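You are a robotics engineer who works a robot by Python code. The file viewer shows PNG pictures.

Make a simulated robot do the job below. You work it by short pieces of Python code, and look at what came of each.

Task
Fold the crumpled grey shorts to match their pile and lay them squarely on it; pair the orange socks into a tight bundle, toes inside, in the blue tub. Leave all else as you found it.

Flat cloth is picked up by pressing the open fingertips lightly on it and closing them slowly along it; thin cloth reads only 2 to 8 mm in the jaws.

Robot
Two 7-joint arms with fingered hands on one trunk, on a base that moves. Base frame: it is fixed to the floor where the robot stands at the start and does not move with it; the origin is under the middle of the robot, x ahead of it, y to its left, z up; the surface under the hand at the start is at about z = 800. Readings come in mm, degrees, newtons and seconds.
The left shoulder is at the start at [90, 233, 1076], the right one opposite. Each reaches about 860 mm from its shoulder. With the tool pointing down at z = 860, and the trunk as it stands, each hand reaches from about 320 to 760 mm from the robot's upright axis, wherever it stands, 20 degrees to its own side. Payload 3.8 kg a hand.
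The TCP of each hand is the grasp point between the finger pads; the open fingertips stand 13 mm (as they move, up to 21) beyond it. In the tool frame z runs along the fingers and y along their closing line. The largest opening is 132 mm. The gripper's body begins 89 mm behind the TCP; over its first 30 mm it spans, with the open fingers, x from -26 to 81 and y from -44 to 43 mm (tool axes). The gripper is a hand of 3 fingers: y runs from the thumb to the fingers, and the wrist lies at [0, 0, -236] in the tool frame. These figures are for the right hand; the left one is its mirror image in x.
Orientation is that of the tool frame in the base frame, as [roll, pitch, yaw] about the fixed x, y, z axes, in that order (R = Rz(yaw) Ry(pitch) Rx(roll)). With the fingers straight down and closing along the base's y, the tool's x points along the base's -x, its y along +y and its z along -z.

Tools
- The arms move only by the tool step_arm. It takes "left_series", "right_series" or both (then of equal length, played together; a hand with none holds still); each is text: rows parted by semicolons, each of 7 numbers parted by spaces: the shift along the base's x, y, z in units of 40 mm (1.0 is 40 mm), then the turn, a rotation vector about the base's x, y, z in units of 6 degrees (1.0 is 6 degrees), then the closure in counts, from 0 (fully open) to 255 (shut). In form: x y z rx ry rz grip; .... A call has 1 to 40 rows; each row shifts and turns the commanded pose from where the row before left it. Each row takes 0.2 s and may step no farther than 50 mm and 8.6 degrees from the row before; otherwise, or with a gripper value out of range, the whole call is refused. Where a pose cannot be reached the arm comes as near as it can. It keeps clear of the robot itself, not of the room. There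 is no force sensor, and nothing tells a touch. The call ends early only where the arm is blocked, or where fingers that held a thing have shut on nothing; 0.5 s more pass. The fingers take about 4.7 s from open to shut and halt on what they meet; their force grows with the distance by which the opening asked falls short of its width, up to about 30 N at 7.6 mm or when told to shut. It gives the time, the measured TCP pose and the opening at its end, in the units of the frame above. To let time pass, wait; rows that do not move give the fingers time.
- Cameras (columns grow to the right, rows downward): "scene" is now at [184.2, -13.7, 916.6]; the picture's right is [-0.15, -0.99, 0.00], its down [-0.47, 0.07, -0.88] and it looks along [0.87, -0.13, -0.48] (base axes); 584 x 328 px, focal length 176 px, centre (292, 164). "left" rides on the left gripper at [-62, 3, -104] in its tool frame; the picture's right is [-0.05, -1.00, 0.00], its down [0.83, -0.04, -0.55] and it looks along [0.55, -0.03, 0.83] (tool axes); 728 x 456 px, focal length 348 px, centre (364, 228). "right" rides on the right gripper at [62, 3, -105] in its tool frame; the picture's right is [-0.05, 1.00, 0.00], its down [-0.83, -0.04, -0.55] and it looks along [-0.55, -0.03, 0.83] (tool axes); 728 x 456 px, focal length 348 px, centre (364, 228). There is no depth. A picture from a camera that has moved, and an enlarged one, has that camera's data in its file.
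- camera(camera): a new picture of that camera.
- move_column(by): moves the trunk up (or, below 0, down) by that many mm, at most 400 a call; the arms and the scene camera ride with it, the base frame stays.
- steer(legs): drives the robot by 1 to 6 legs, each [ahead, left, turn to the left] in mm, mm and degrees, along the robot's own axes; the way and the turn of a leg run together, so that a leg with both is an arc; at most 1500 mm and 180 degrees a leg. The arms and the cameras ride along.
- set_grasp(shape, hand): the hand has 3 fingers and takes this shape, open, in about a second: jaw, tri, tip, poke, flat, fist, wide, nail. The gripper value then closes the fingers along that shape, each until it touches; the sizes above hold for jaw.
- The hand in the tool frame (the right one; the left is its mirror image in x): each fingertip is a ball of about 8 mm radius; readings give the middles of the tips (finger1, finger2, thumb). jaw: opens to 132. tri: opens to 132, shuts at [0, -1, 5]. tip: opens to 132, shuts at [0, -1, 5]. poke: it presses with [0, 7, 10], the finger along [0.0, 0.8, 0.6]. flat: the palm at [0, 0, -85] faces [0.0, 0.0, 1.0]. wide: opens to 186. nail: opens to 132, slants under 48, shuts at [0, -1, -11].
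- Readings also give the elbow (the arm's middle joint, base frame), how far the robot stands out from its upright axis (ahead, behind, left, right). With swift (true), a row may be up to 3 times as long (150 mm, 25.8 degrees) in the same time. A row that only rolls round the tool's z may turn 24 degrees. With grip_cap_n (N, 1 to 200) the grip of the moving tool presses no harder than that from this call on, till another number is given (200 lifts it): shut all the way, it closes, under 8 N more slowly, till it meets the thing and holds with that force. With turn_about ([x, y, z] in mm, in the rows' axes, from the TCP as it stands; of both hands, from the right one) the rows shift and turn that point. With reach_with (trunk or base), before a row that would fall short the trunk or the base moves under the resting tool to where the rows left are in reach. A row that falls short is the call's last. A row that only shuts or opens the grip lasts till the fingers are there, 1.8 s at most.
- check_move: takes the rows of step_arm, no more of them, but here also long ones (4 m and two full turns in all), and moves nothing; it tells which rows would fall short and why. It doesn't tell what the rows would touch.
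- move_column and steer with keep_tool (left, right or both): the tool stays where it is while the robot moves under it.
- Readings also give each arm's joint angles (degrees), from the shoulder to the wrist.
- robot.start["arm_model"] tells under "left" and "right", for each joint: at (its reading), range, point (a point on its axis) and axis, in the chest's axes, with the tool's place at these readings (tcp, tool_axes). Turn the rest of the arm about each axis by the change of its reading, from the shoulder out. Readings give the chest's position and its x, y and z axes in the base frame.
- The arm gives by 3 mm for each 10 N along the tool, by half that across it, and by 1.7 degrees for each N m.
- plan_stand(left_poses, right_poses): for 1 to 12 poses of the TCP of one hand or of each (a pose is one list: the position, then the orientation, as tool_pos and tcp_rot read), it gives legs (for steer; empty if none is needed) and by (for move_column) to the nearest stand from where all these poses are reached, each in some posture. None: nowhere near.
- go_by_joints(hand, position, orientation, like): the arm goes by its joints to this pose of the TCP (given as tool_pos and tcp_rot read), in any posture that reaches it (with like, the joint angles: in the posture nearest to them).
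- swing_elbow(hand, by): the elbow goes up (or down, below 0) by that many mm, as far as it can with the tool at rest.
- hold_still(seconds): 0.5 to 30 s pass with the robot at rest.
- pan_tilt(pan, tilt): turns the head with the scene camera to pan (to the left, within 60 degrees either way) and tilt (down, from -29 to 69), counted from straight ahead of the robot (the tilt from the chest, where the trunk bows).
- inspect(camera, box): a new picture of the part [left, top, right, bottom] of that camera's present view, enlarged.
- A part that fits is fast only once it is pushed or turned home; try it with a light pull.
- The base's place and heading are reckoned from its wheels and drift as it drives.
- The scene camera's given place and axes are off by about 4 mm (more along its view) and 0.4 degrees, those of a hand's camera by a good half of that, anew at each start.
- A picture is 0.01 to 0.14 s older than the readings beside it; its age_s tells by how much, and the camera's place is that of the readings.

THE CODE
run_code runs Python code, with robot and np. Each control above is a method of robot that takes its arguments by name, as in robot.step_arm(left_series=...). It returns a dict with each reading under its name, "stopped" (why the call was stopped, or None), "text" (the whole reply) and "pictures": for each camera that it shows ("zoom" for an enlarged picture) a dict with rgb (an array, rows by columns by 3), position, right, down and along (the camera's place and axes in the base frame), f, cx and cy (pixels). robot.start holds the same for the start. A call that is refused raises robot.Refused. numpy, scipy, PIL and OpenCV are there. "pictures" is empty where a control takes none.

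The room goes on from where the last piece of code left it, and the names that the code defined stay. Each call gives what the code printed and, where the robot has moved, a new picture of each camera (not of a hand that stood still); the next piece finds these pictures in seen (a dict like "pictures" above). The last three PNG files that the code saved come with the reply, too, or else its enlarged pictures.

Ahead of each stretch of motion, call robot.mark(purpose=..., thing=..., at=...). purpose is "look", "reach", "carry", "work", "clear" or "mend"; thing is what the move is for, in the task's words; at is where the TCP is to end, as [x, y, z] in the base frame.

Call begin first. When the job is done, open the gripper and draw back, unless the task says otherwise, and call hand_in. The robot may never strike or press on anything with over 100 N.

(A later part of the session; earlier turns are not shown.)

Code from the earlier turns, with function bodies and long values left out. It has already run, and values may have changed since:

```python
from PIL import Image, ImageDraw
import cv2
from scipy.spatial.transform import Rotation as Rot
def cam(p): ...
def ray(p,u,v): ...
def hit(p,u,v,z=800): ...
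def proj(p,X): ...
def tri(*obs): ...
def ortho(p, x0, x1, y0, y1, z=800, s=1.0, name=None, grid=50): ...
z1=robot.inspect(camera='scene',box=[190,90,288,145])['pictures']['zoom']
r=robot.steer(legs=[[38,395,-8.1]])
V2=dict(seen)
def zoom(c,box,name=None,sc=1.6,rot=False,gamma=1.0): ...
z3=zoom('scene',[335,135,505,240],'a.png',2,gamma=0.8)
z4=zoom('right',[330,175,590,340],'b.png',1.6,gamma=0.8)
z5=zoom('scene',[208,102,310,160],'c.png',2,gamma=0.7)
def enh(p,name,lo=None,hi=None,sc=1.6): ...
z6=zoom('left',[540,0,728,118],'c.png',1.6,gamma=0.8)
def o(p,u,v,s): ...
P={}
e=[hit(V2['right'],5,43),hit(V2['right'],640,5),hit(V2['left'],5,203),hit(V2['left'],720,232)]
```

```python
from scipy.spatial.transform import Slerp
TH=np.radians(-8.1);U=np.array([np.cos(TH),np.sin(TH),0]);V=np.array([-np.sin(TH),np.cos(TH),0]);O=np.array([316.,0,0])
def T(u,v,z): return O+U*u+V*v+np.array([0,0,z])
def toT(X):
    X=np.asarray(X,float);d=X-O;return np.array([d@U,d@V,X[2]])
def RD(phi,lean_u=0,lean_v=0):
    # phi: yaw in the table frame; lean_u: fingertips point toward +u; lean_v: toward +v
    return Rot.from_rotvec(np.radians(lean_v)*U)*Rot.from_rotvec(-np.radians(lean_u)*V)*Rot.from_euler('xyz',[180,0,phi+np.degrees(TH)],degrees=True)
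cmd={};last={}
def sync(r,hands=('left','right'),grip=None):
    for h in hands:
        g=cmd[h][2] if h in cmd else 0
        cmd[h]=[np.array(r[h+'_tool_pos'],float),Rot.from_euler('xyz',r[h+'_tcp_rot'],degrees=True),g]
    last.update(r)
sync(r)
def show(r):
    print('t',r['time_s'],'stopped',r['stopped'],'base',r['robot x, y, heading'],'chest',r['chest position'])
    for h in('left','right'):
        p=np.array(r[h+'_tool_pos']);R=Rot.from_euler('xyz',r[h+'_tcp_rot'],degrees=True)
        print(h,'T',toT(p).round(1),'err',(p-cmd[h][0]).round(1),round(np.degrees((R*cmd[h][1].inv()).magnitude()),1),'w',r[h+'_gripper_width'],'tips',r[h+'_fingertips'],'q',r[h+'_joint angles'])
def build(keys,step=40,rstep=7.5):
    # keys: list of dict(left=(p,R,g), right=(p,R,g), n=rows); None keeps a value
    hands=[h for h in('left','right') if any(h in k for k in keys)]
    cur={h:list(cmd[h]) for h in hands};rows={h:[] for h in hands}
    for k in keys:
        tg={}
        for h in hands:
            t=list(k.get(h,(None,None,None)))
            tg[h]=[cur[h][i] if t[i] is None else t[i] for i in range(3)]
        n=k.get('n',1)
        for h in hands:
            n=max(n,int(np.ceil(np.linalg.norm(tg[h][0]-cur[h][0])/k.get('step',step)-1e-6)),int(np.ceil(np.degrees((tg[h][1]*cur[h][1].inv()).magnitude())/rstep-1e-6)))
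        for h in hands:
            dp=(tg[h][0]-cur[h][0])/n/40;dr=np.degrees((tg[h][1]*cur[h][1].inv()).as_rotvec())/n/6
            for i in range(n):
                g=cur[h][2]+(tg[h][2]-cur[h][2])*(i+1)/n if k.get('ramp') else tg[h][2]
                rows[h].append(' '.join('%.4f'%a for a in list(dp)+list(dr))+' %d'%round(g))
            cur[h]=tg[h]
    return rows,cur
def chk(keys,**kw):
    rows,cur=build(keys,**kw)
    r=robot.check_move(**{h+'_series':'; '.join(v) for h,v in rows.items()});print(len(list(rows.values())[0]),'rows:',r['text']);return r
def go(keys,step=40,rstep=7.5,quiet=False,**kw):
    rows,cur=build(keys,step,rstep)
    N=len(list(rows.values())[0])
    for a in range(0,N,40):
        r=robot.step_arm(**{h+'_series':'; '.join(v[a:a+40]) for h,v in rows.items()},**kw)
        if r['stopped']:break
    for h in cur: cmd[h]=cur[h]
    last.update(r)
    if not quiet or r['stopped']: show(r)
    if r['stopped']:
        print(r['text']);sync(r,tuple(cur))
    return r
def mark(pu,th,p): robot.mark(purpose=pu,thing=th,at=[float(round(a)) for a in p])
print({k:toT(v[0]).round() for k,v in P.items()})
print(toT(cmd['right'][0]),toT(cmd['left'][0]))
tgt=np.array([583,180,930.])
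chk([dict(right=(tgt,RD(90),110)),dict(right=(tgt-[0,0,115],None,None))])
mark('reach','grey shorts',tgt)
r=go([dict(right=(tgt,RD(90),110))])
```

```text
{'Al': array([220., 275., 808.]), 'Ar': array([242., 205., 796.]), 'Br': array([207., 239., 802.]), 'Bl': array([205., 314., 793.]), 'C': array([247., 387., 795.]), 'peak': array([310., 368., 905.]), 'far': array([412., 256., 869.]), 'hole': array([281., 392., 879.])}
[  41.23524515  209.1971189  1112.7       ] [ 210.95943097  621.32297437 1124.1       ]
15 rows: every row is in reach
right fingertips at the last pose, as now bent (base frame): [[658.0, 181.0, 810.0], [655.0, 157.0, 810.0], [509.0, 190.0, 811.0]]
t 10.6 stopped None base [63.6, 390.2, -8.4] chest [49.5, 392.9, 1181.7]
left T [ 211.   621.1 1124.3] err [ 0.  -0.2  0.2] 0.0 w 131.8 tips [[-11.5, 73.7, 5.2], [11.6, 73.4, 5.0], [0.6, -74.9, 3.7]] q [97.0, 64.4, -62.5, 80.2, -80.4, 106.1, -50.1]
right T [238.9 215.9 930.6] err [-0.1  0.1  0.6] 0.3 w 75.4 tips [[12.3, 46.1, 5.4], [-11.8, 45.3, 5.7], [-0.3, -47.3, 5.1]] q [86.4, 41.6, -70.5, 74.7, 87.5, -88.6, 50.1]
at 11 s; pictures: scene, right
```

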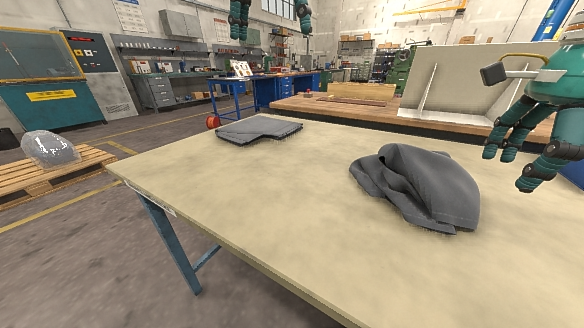

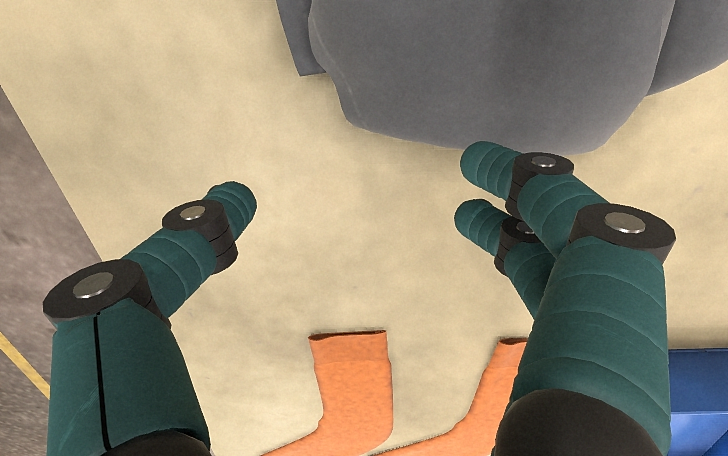

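```python
V3=dict(seen)
z7=zoom('right',[250,0,500,157],'a.png',1.6,gamma=0.8)
z8=zoom('scene',[440,110,584,240],'b.png',2,gamma=0.8)
print(tri((V3['right'],346,118),o(z4,172,183,1.6)),tri((V3['right'],300,75),o(z4,281,86,1.6)))
def tips(r,h):
    R=Rot.from_euler('xyz',r[h+'_tcp_rot'],degrees=True);return np.array(r[h+'_tool_pos'])+R.apply(r[h+'_fingertips'])
print(proj(z8,tips(r,'right'))[0]*2,proj(V3['right'],tips(r,'right'))[0], z8['rgb'].shape)
```

```text
(array([570.3, 172.8, 807.5]), array([6.2, 6.2])) (array([546.9, 207.3, 804. ]), array([1.9, 1.9]))
[[711.2992933  238.34931672]
 [812.23111517 257.13260969]
 [917.96178276 396.89354662]] [[500.34856774 166.34331692]
 [487.32309171 225.17672958]
 [237.49673423 210.56919084]] (328, 584, 3)
at 11 s; pictures: a.png, b.png
```

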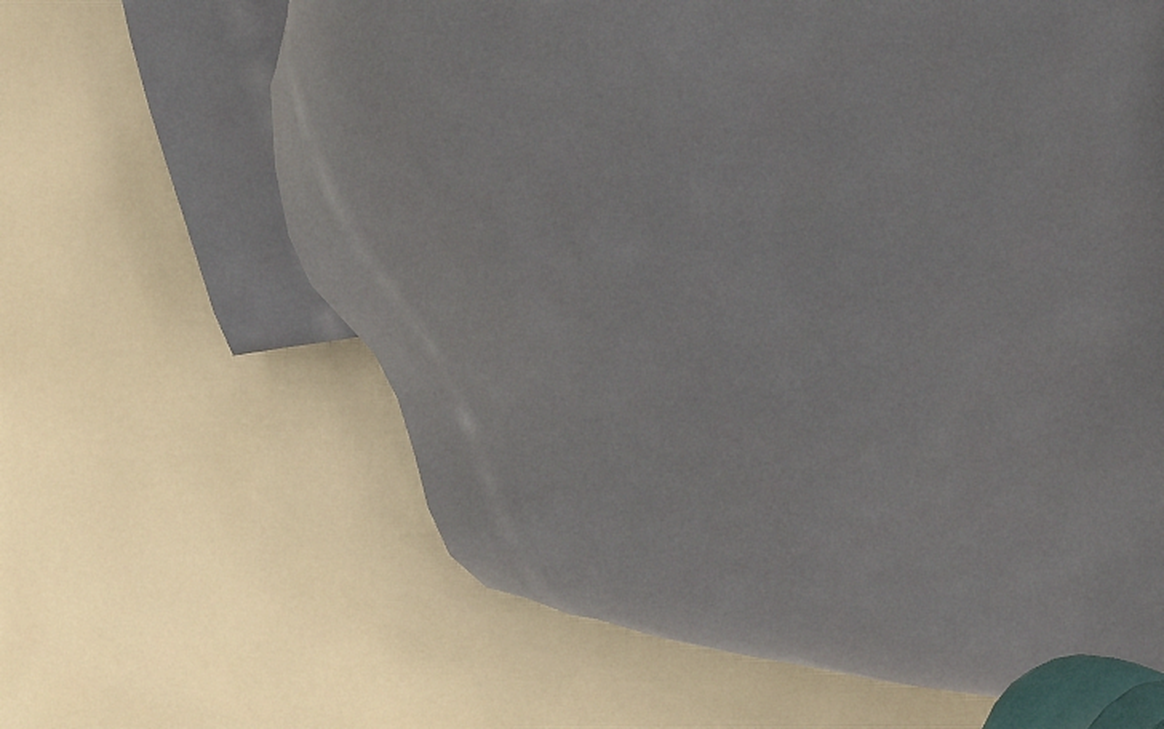

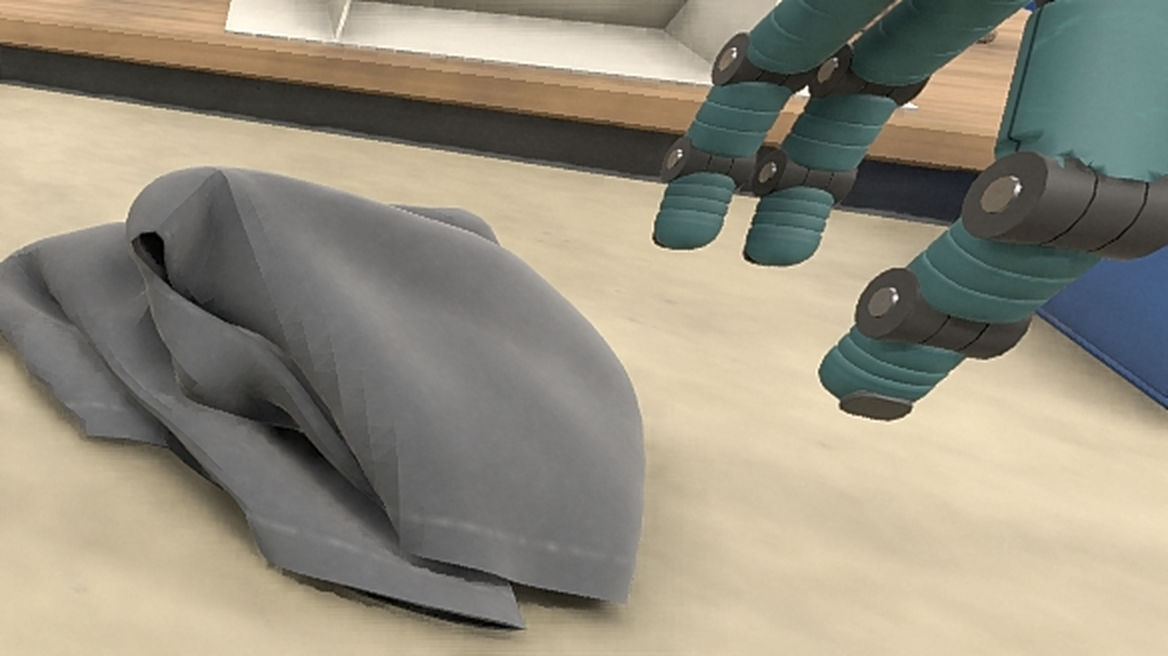

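```python
CAL=[(z8,tips(r,'right'),np.array([[690,222],[785,240],[880,368]])/2)]
g=np.array([584,179,816.])
mark('reach','grey shorts',g)
r=go([dict(right=(g+[0,0,25],None,150),step=30),dict(right=(g,None,150),n=3)])
r=go([dict(right=(g-[0,0,1],None,255),n=8,ramp=True),dict(right=(None,None,255),n=1)])
z=zoom('scene',[400,150,560,240],'a.png',2,gamma=0.8)
```

```text
t 12.1 stopped None base [63.6, 390.2, -8.4] chest [48.9, 393.0, 1181.8]
left T [ 210.8  621.2 1124.4] err [-0.2 -0.1  0.3] 0.0 w 131.8 tips [[-11.5, 73.7, 5.2], [11.6, 73.4, 5.0], [0.6, -74.9, 3.7]] q [97.0, 64.4, -62.5, 80.2, -80.4, 106.1, -50.1]
right T [240.  214.8 816.8] err [-0.1 -0.2  0.8] 0.3 w 54.6 tips [[12.1, 35.2, 5.2], [-12.8, 33.9, 5.2], [-0.3, -37.3, 3.6]] q [77.1, 36.0, -73.2, 68.4, 80.0, -78.8, 47.3]
t 15.2 stopped None base [63.6, 390.2, -8.4] chest [49.1, 393.0, 1181.8]
left T [ 210.9  621.1 1124.3] err [-0.1 -0.2  0.2] 0.0 w 131.8 tips [[-11.5, 73.7, 5.2], [11.6, 73.4, 5.0], [0.6, -74.9, 3.7]] q [97.0, 64.4, -62.5, 80.2, -80.4, 106.1, -50.1]
right T [239.7 214.9 815.2] err [-0.4  0.   0.2] 0.3 w 0.0 tips [[12.1, 4.9, 4.0], [-12.3, 6.5, 3.0], [0.0, -4.7, 1.3]] q [77.0, 35.9, -73.3, 68.3, 80.0, -78.7, 47.2]
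at 15 s; pictures: scene, right, a.png
```

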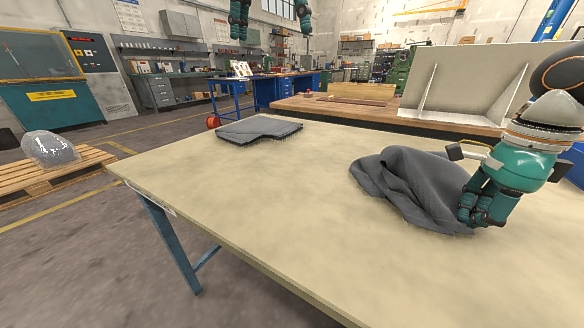

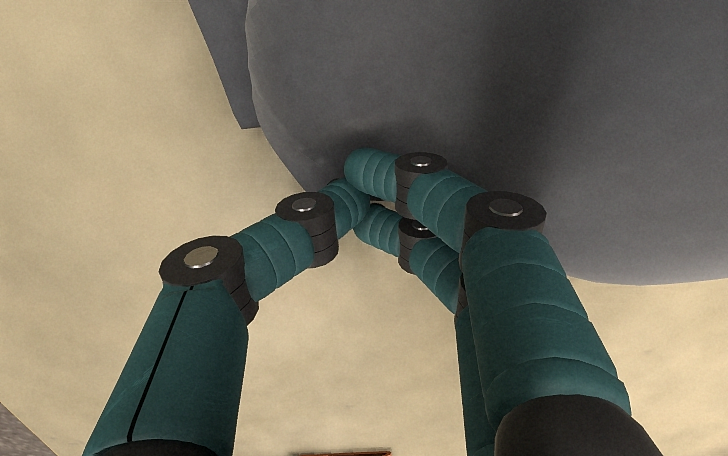

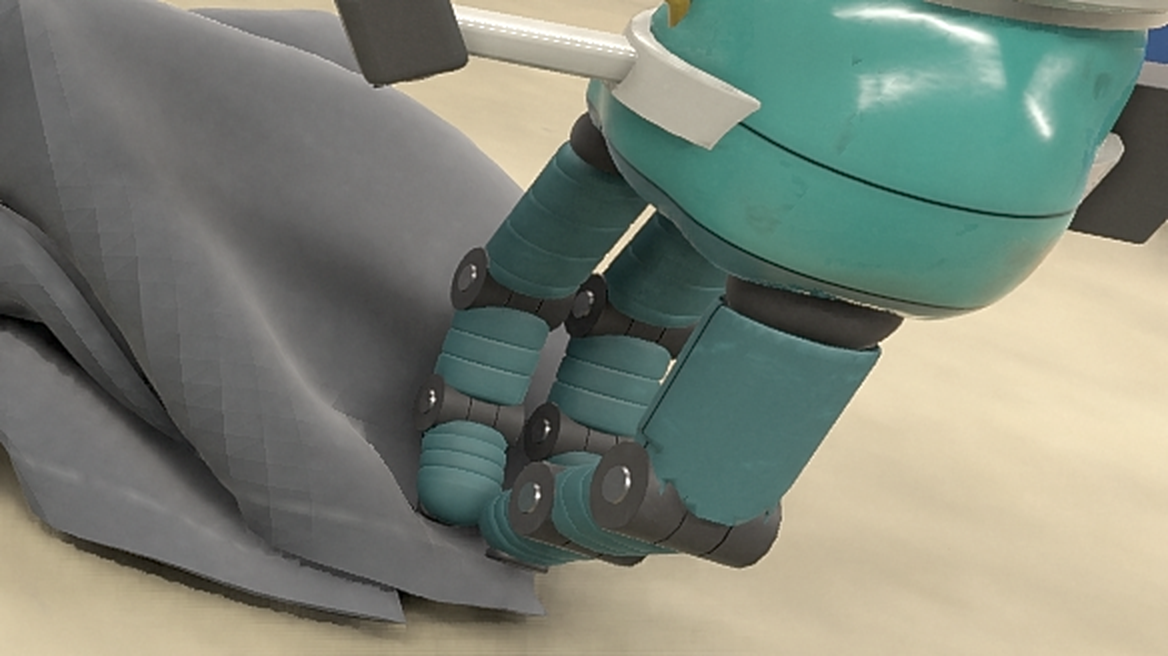

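```python
g=np.array([578,184,812.])
mark('mend','grey shorts',g)
r=go([dict(right=(g+[0,0,14],None,200),n=2),dict(right=(None,None,140),n=1),dict(right=(g,None,140),n=3)])
r=go([dict(right=(g-[0,0,3],None,140),n=2)])
z=zoom('scene',[400,170,530,243],'a.png',2,gamma=0.8)
```

```text
t 17.6 stopped None base [63.6, 390.2, -8.4] chest [48.6, 393.0, 1181.9]
left T [ 210.5  621.2 1124.5] err [-0.5 -0.1  0.4] 0.0 w 131.8 tips [[-11.5, 73.7, 5.2], [11.6, 73.4, 5.0], [0.6, -74.9, 3.7]] q [97.0, 64.4, -62.5, 80.2, -80.4, 106.1, -50.1]
right T [233.9 219.  814.8] err [ 0.4 -0.1  2.8] 0.5 w 58.9 tips [[11.5, 37.7, 4.7], [-12.1, 37.7, 5.2], [0.4, -39.4, 3.5]] q [77.5, 36.4, -74.8, 70.2, 80.5, -77.8, 49.0]
t 18.4 stopped None base [63.6, 390.2, -8.4] chest [48.5, 393.1, 1181.8]
left T [ 210.5  621.3 1123.9] err [-0.5  0.  -0.2] 0.0 w 131.8 tips [[-11.5, 73.7, 5.2], [11.6, 73.4, 5.0], [0.6, -74.9, 3.7]] q [97.0, 64.3, -62.5, 80.2, -80.4, 106.0, -50.1]
right T [234.  219.2 813.3] err [0.5 0.  4.3] 0.8 w 58.7 tips [[11.8, 36.9, 5.8], [-12.1, 37.7, 5.2], [0.4, -39.4, 3.5]] q [77.2, 36.5, -74.8, 70.5, 80.1, -77.3, 49.1]
at 18 s; pictures: scene, right, a.png
```

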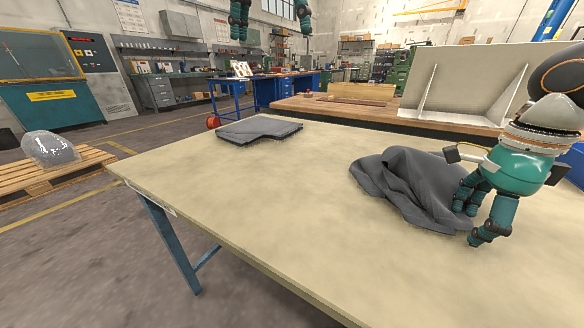

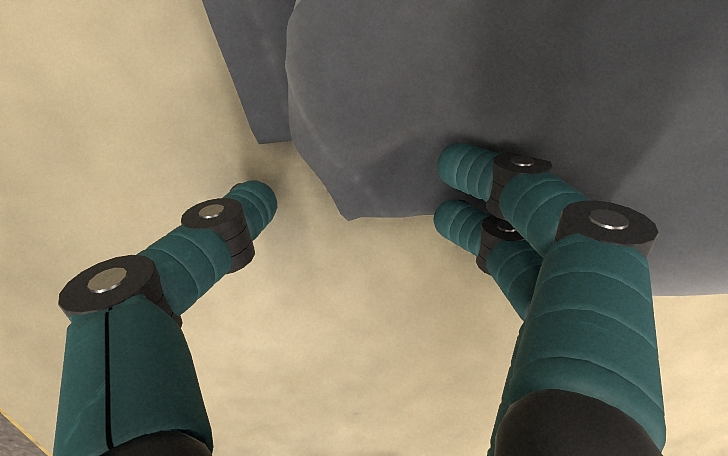

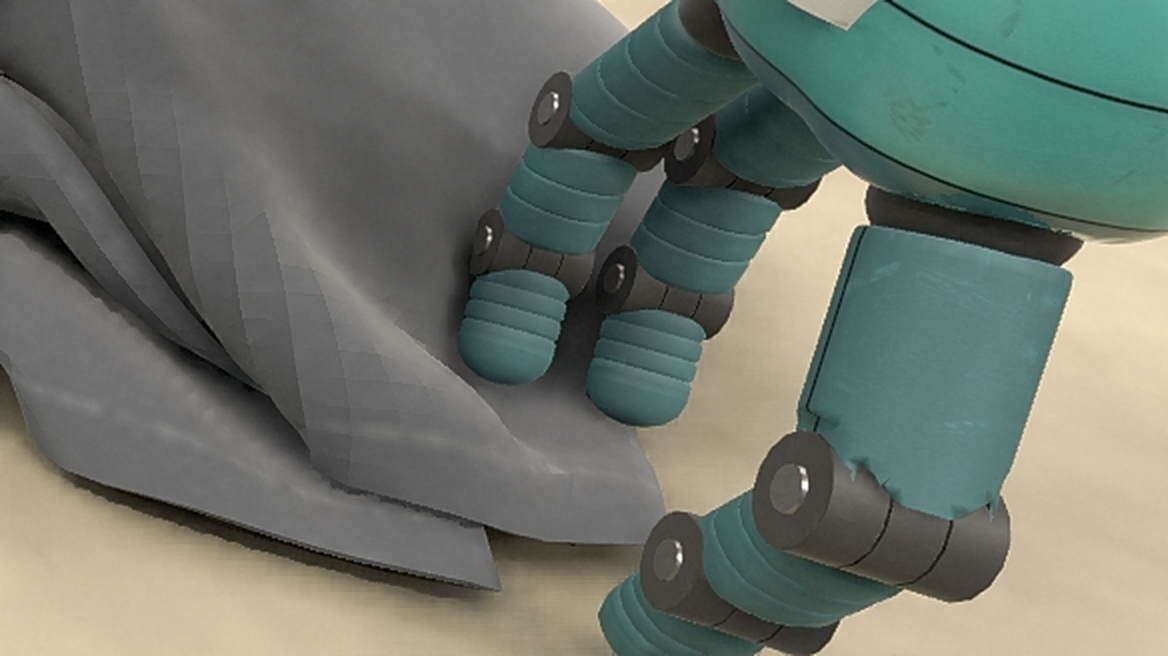

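```python
mark('reach','grey shorts',[578,184,808])
r=go([dict(right=(np.array([578,184,809.]),RD(90,5),150),n=2),dict(right=(np.array([578,184,808.]),RD(90,8),255),n=10,ramp=True),dict(right=(None,None,255),n=1)])
z=zoom('scene',[400,170,530,243],'a.png',2,gamma=0.8)
```

```text
t 21.4 stopped None base [63.6, 390.2, -8.4] chest [49.0, 393.0, 1181.8]
left T [ 210.8  621.3 1124.4] err [-0.2  0.   0.3] 0.0 w 131.8 tips [[-11.5, 73.7, 5.2], [11.6, 73.4, 5.0], [0.6, -74.9, 3.7]] q [97.0, 64.4, -62.5, 80.2, -80.4, 106.1, -50.1]
right T [233.2 219.3 809.4] err [-0.2  0.2  1.4] 0.4 w 8.2 tips [[12.0, 7.2, 3.0], [-11.5, 8.6, 3.2], [0.4, -3.5, -0.1]] q [75.6, 40.1, -76.0, 80.3, 72.0, -72.5, 57.1]
at 21 s; pictures: scene, right, a.png
```

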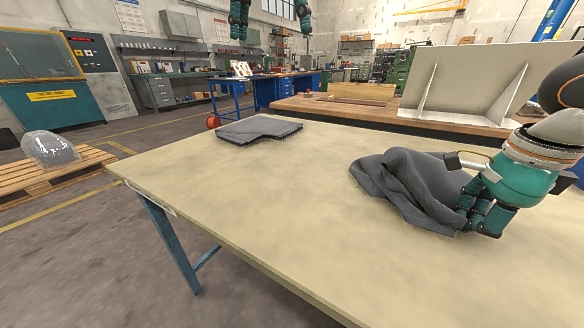

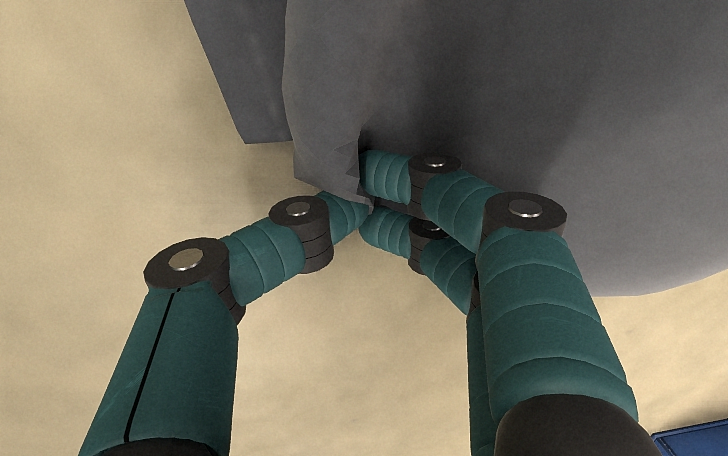

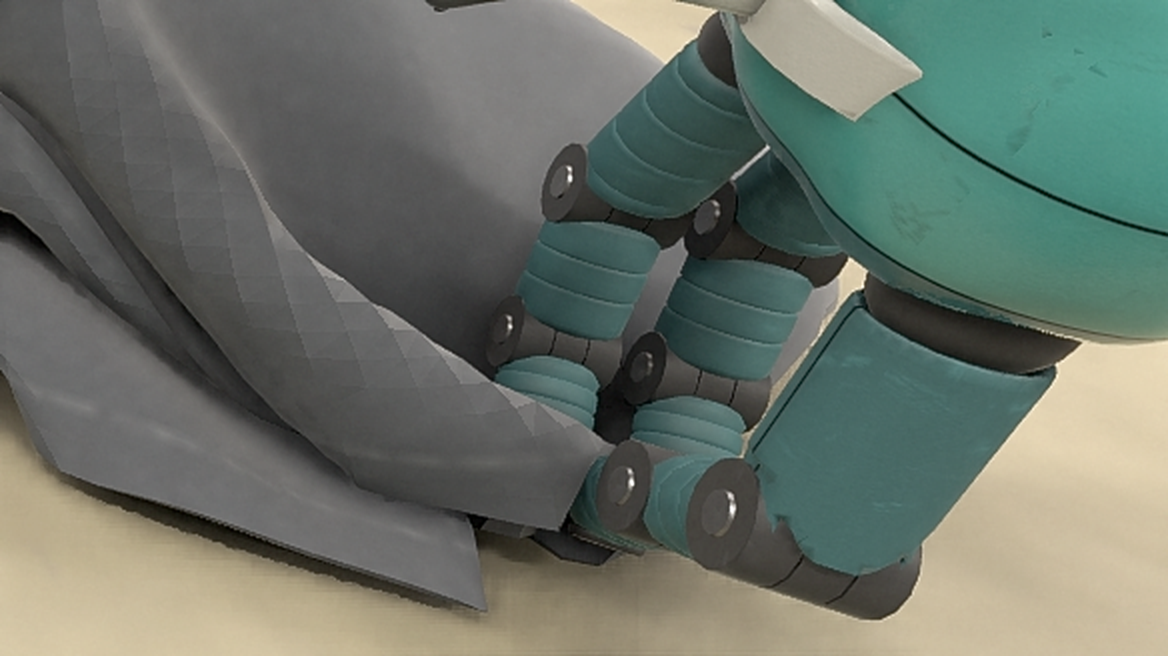

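```python
p=T(290,150,1080)
mark('work','grey shorts',p)
r=go([dict(right=(T(240,215,860),None,255),step=15),dict(right=(p,RD(90,15),255),step=28)])
z=zoom('scene',[330,30,584,240],'a.png',2,gamma=0.8)
```

```text
t 24.5 stopped None base [63.6, 390.2, -8.4] chest [49.3, 392.9, 1181.6]
left T [ 210.9  621.1 1124.1] err [-0.1 -0.2  0. ] 0.0 w 131.8 tips [[-11.5, 73.7, 5.2], [11.6, 73.4, 5.0], [0.6, -74.9, 3.7]] q [97.1, 64.4, -62.5, 80.3, -80.4, 106.1, -50.1]
right T [ 290.2  150.4 1080.2] err [0.3 0.4 0.2] 0.3 w 7.0 tips [[12.0, 7.2, 3.0], [-11.5, 8.6, 3.2], [0.4, -3.5, -0.1]] q [95.5, 53.6, -64.8, 78.1, 85.1, -90.5, 44.4]
at 25 s; pictures: scene, right, a.png
```

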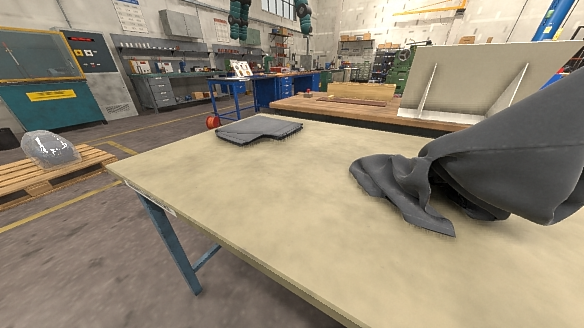

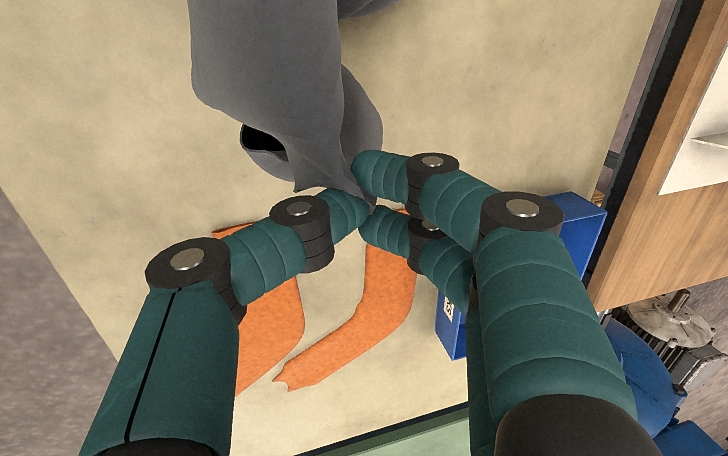

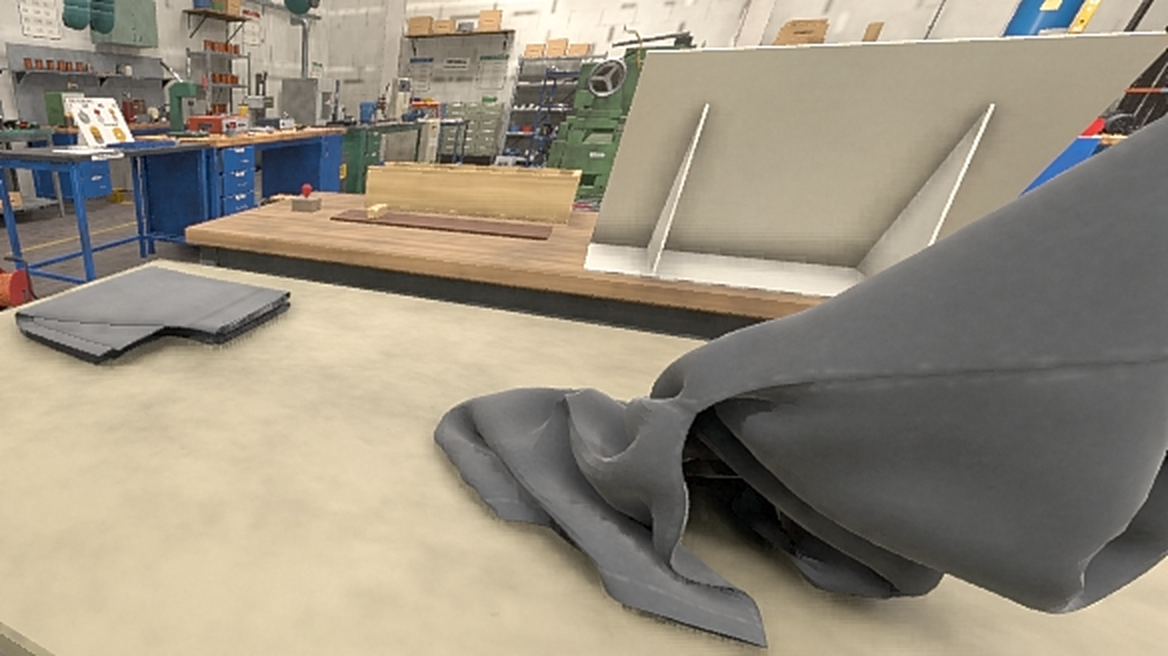

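```python
mark('look','grey shorts',cmd['right'][0])
r=robot.pan_tilt(pan=-4,tilt=27)
V4=dict(r['pictures'])
z9=zoom('scene',[150,40,490,260],'a.png',2,gamma=0.7)
z10=zoom('scene',[190,140,390,252],'b.png',2,gamma=0.6)
z11=zoom('left',[480,0,728,155],'c.png',1.6,gamma=0.8)
```

```text
at 26 s; pictures: scene, a.png, b.png, c.png
```

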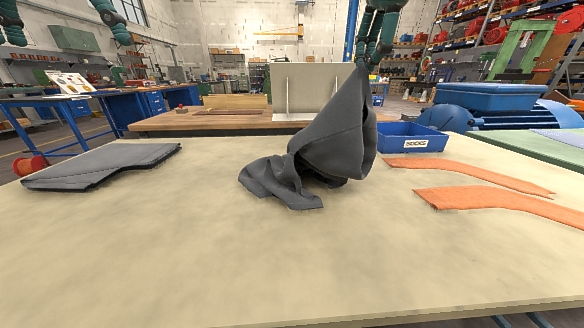

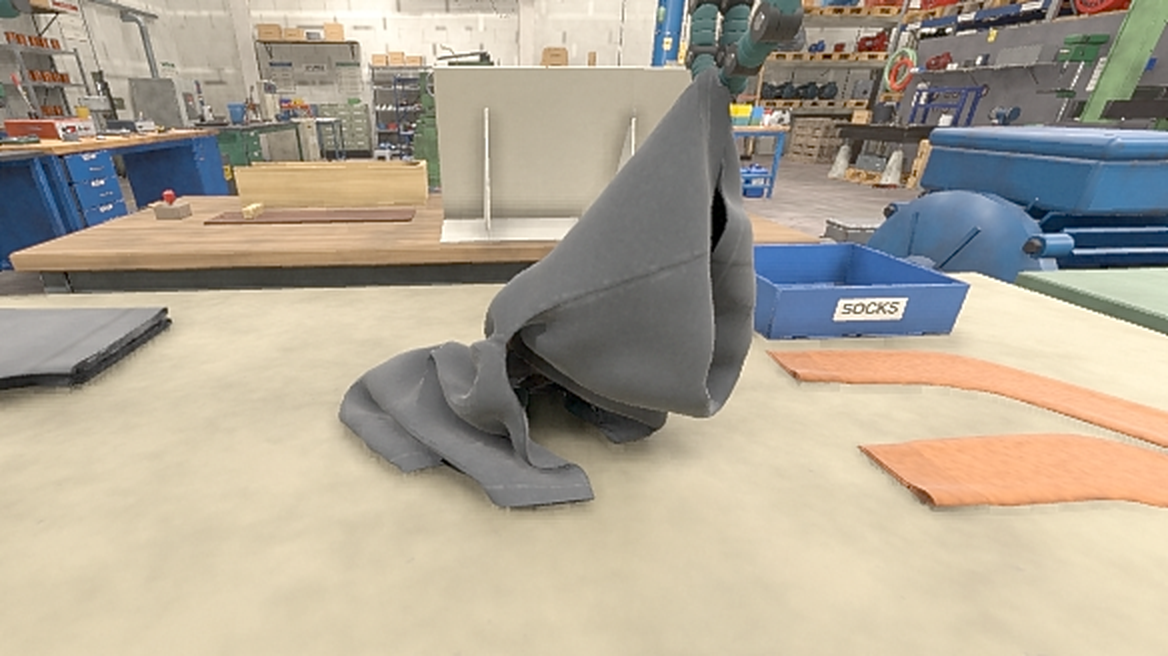

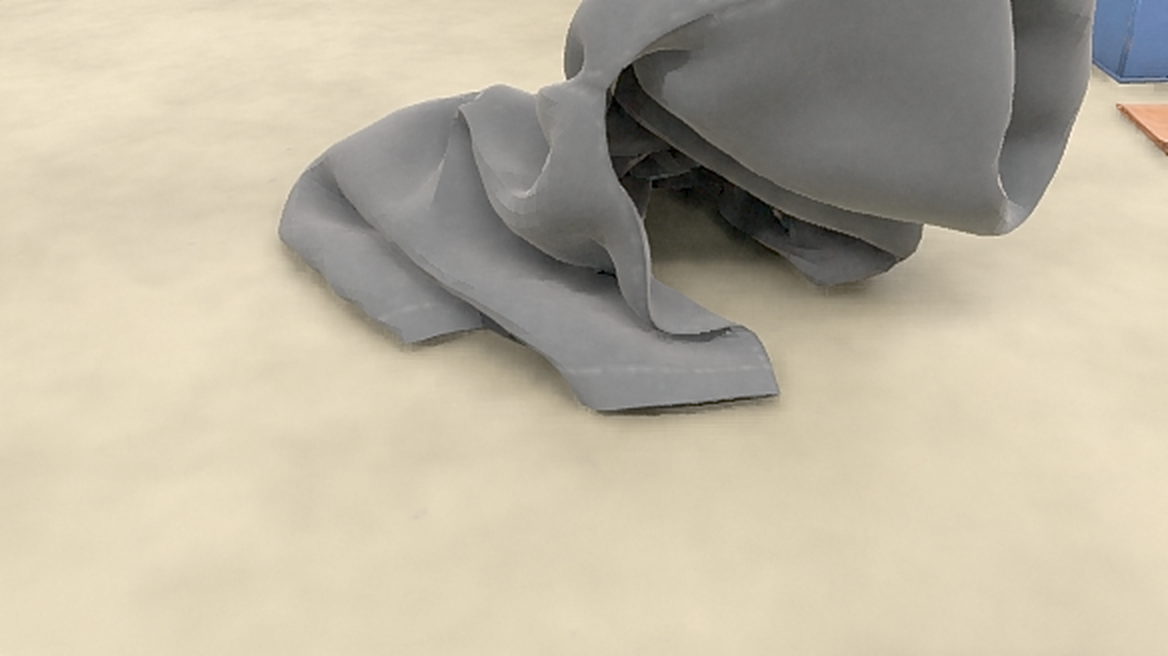

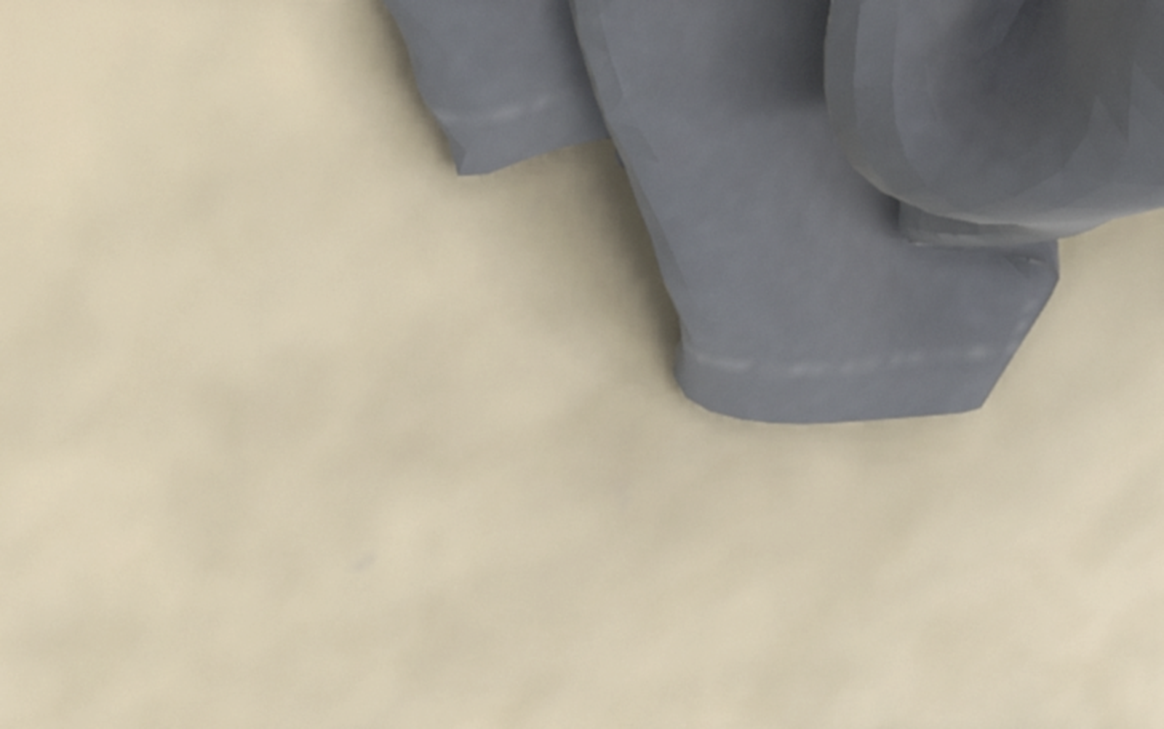

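```python
print(toT(hit(z11,460/1.6,175/1.6,803)),toT(hit(z11,610/1.6,140/1.6,803)),toT(hit(z11,385/1.6,0,806)),toT(hit(z11,980/1.6,407/1.6,803)))
p=T(255,380,900)
K=[dict(left=(p,RD(90,5),130))]
chk(K+[dict(left=(T(255,380,810),None,None))])
mark('reach','grey shorts',p)
r=go(K)
z=zoom('left',[200,0,530,207],'a.png',1.6,gamma=0.8)
```

```text
[249.09813131 386.84275384 803.        ] [257.86975486 355.1651527  803.        ] [281.27958512 418.185941   806.        ] [206.28984373 236.7949549  803.        ]
16 rows: every row is in reach
left fingertips at the last pose, as now bent (base frame): [[693.0, 317.0, 812.0], [696.0, 341.0, 812.0], [548.0, 350.0, 800.0]]
t 29.3 stopped None base [63.6, 390.2, -8.4] chest [49.4, 392.9, 1181.7]
left T [254.8 379.2 900.7] err [-0.3 -0.8  0.7] 0.3 w 63.8 tips [[-12.2, 40.2, 4.8], [12.1, 40.5, 5.7], [-1.3, -40.7, 3.7]] q [90.1, 26.9, -76.0, 65.0, -96.5, 81.8, -123.1]
right T [ 290.4  150.4 1080.1] err [0.5 0.4 0.1] 0.4 w 7.0 tips [[12.0, 7.2, 3.0], [-11.5, 8.6, 3.2], [0.4, -3.5, -0.1]] q [95.4, 53.6, -64.8, 78.1, 85.0, -90.4, 44.4]
at 29 s; pictures: scene, left, a.png
```

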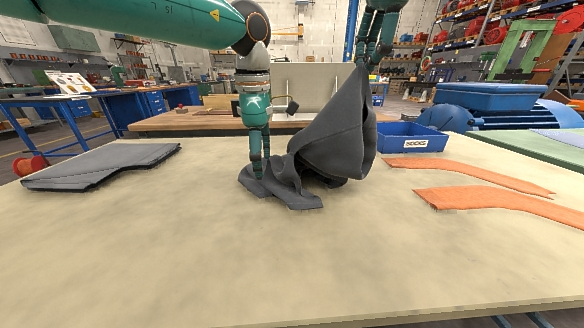

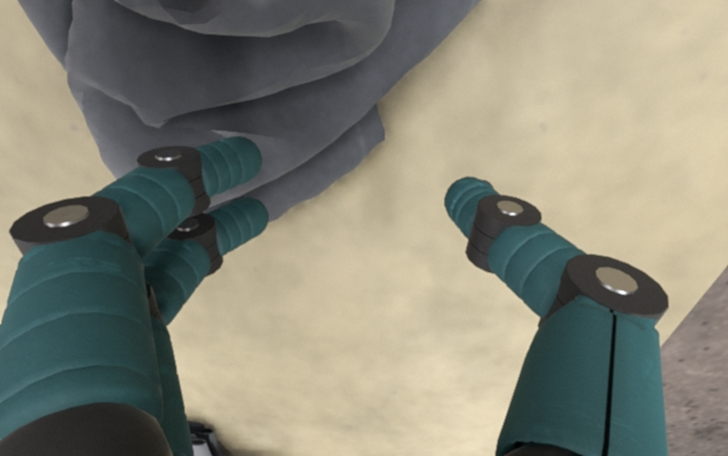

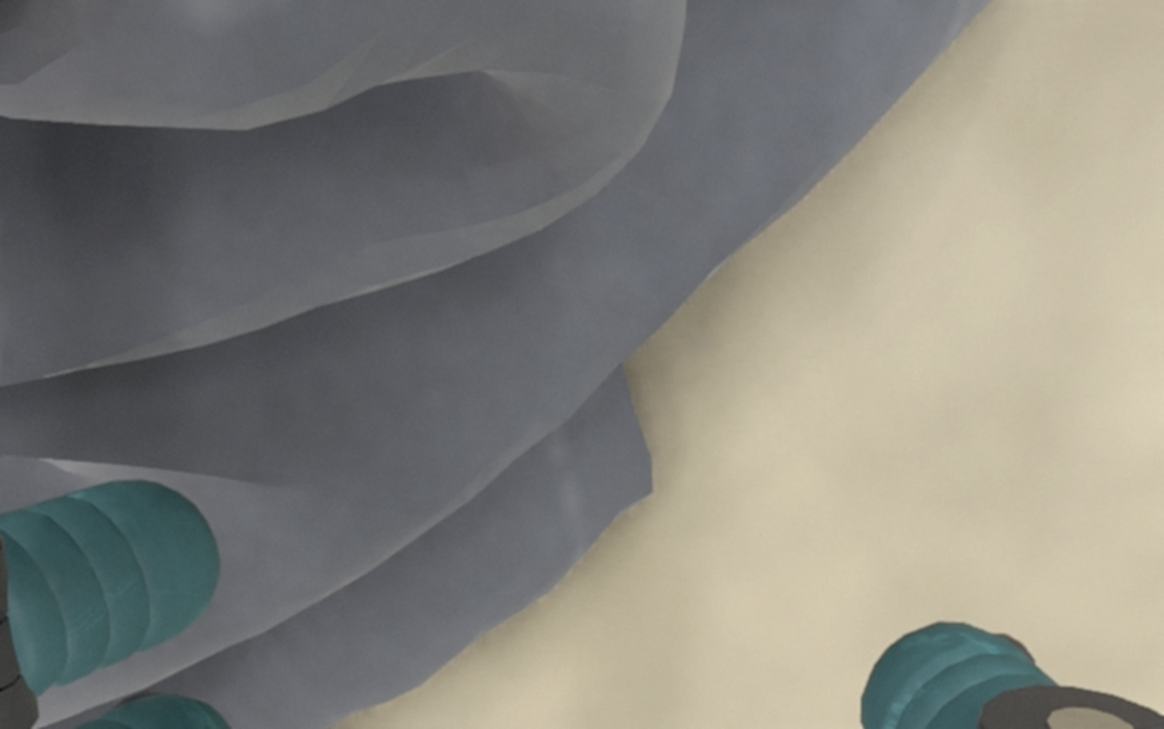

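```python
X,res=tri(o(z,652,490,1.6),o(z11,460,175,1.6));print(toT(X),res)
for a in [(652,490),(625,365),(540,600),(420,685),(340,720)]: print(a,toT(hit(z,a[0]/1.6,a[1]/1.6,804)).round())
for a in [(625,365),(470,495),(260,635),(100,710)]: print('B',a,toT(hit(z,a[0]/1.6,a[1]/1.6,820)).round(),toT(hit(z,a[0]/1.6,a[1]/1.6,835)).round())
def orthoT(p,u0,u1,v0,v1,z=802,s=1.0,name=None,grid=50,gamma=1.0):
    H=int((u1-u0)*s);W=int((v1-v0)*s)
    uu,vv=np.meshgrid(u1-np.arange(H)/s,v1-np.arange(W)/s,indexing='ij')
    X=O+uu[...,None]*U+vv[...,None]*V+np.array([0,0,z])
    uv,a=proj(p,X);uv[a<1]=-100
    im=cv2.remap(np.ascontiguousarray(p['rgb']).astype(np.uint8),uv[...,0].astype(np.float32),uv[...,1].astype(np.float32),cv2.INTER_CUBIC)
    im=(255*(im/255.)**gamma).astype(np.uint8)
    I=Image.fromarray(im);d=ImageDraw.Draw(I,'RGBA')
    if grid:
        for x in range(int(np.ceil(u0/grid)*grid),int(u1),grid):
            d.line([(0,(u1-x)*s),(W,(u1-x)*s)],fill=(0,0,255,50));d.text((2,(u1-x)*s),str(x),fill=(255,0,0,255))
        for y in range(int(np.ceil(v0/grid)*grid),int(v1),grid):
            d.line([((v1-y)*s,0),((v1-y)*s,H)],fill=(0,0,255,50));d.text(((v1-y)*s+1,2),str(y),fill=(255,0,0,255))
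    if name:I.save(name)
    return I
orthoT(V2['right'],150,450,200,520,z=805,s=2.5,name='a.png',gamma=0.8,grid=25)
orthoT(z11,150,450,200,520,z=805,s=2.5,name='b.png',gamma=0.8,grid=25)
```

```text
[249.00576263 386.6424966  802.6       ] [0. 0.]
(652, 490) [249. 386. 804.]
(625, 365) [255. 366. 804.]
(540, 600) [267. 408. 804.]
(420, 685) [289. 427. 804.]
(340, 720) [305. 437. 804.]
B (625, 365) [255. 362. 820.] [254. 358. 835.]
B (470, 495) [277. 384. 820.] [275. 378. 835.]
B (260, 635) [314. 412. 820.] [308. 404. 835.]
B (100, 710) [345. 429. 820.] [337. 420. 835.]
at 29 s; pictures: a.png, b.png
```

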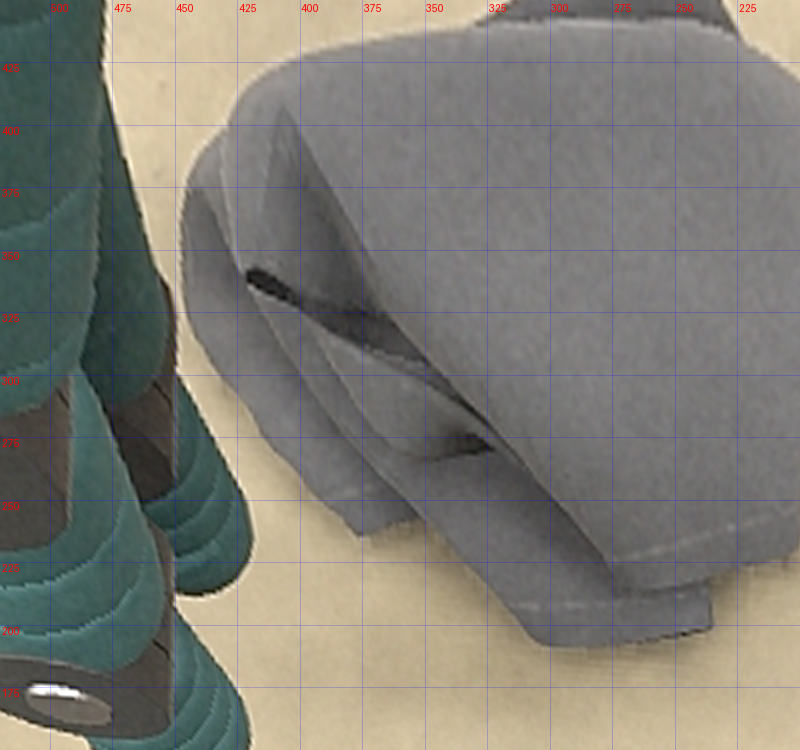

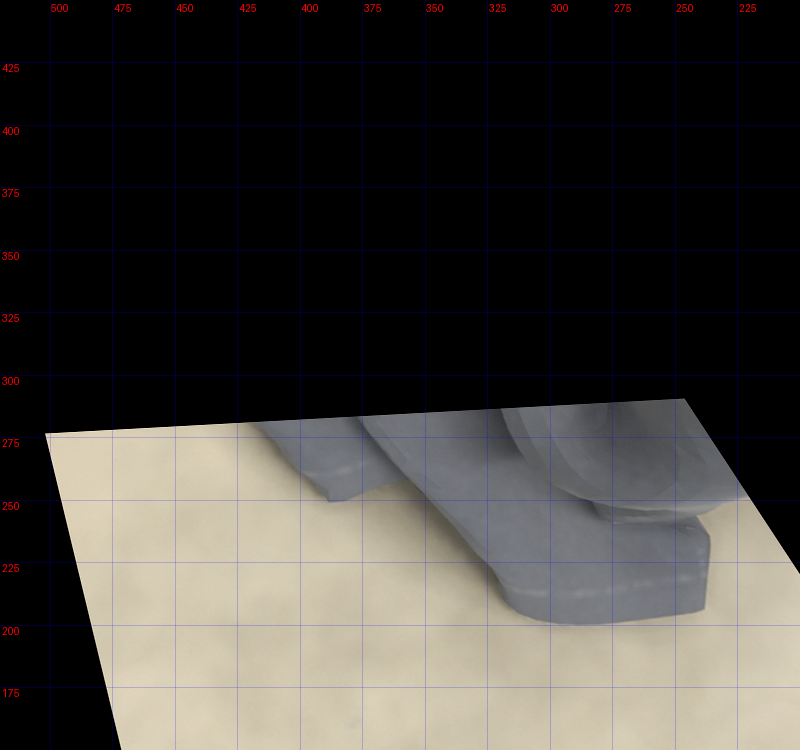

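```python
def RL(phi,lean=0,side=0): return Rot.from_euler('z',phi-90,degrees=True)*RD(90,lean,side)
mark('reach','grey shorts',T(262,391,810))
r=go([dict(left=(T(259,394,835),RL(125,4),155),step=25),dict(left=(T(262,391,811),None,155),n=3)])
z=zoom('scene',[215,150,315,206],'a.png',2,gamma=0.8)
```

```text
t 31.5 stopped None base [63.6, 390.2, -8.4] chest [48.4, 393.1, 1181.6]
left T [260.9 390.7 817.9] err [-1.2 -0.2  6.9] 0.5 w 52.0 tips [[-12.0, 34.4, 4.6], [11.8, 34.0, 5.8], [-0.6, -34.9, 3.2]] q [84.0, 20.3, -78.3, 52.9, -99.8, 77.0, -94.5]
right T [ 289.3  150.7 1078.6] err [-0.6  0.8 -1.4] 0.3 w 7.0 tips [[12.0, 7.2, 3.0], [-11.5, 8.6, 3.2], [0.4, -3.5, -0.1]] q [95.2, 53.4, -64.9, 77.9, 85.0, -90.3, 44.3]
at 32 s; pictures: scene, left, a.png
```

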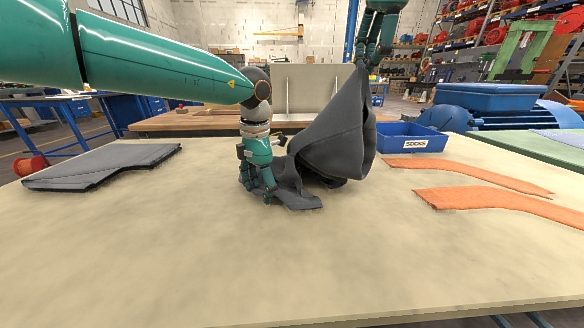

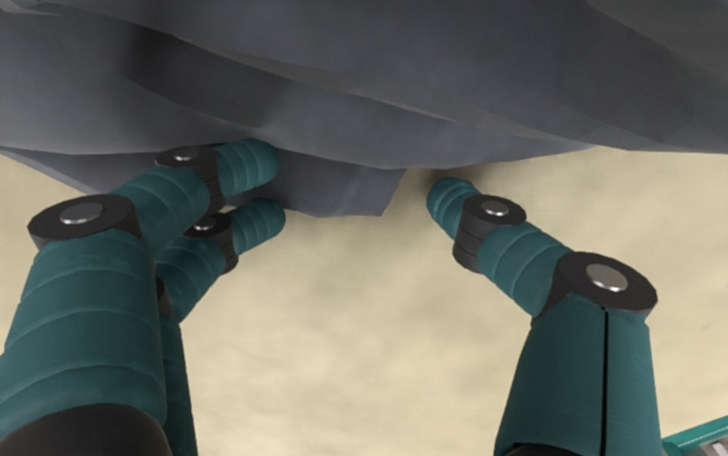

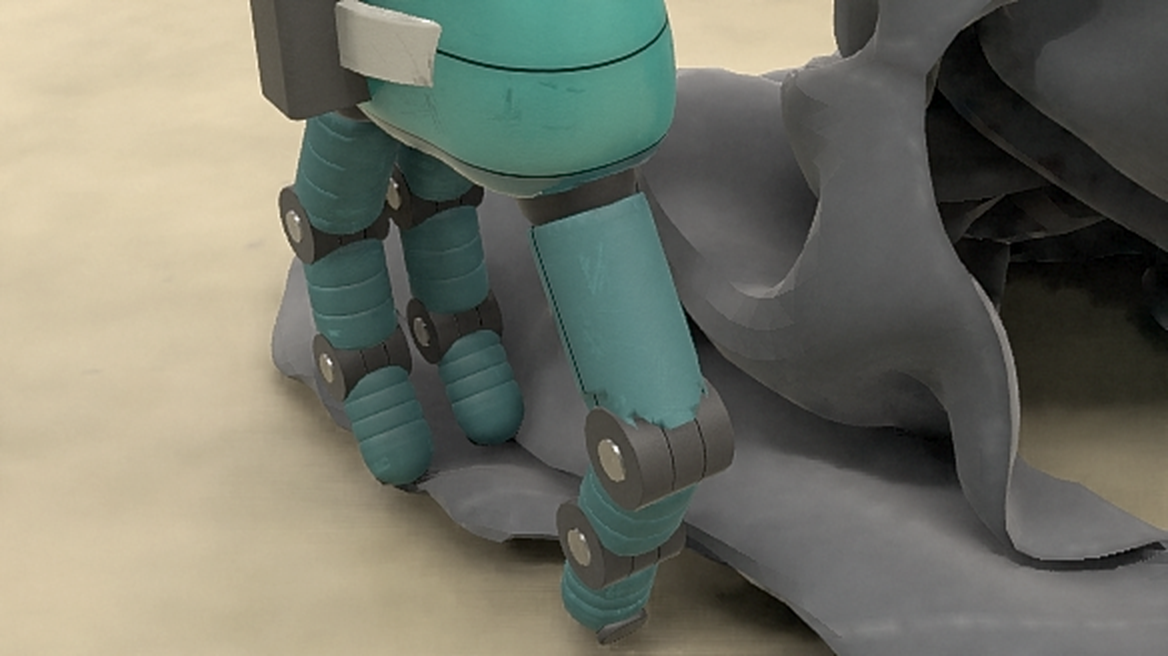

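```python
r=go([dict(left=(T(262,391,814),RL(125,6),165),n=1),dict(left=(T(262,391,812),RL(125,9),255),n=9,ramp=True),dict(left=(None,None,255),n=1)])
z=zoom('scene',[215,150,315,206],'a.png',2,gamma=0.8)
```

```text
t 34.4 stopped None base [63.6, 390.2, -8.4] chest [49.1, 392.9, 1181.6]
left T [262.2 389.8 815.3] err [ 0.  -1.2  3.3] 0.4 w 7.8 tips [[-12.8, 7.3, 3.1], [12.2, 5.9, 1.6], [0.1, -3.9, 0.3]] q [84.6, 21.0, -81.1, 58.1, -104.8, 75.9, -87.8]
right T [ 290.2  150.4 1080. ] err [0.3 0.4 0. ] 0.4 w 7.0 tips [[12.0, 7.2, 3.0], [-11.5, 8.6, 3.2], [0.4, -3.5, -0.1]] q [95.4, 53.6, -64.8, 78.1, 85.0, -90.4, 44.4]
at 35 s; pictures: scene, left, a.png
```

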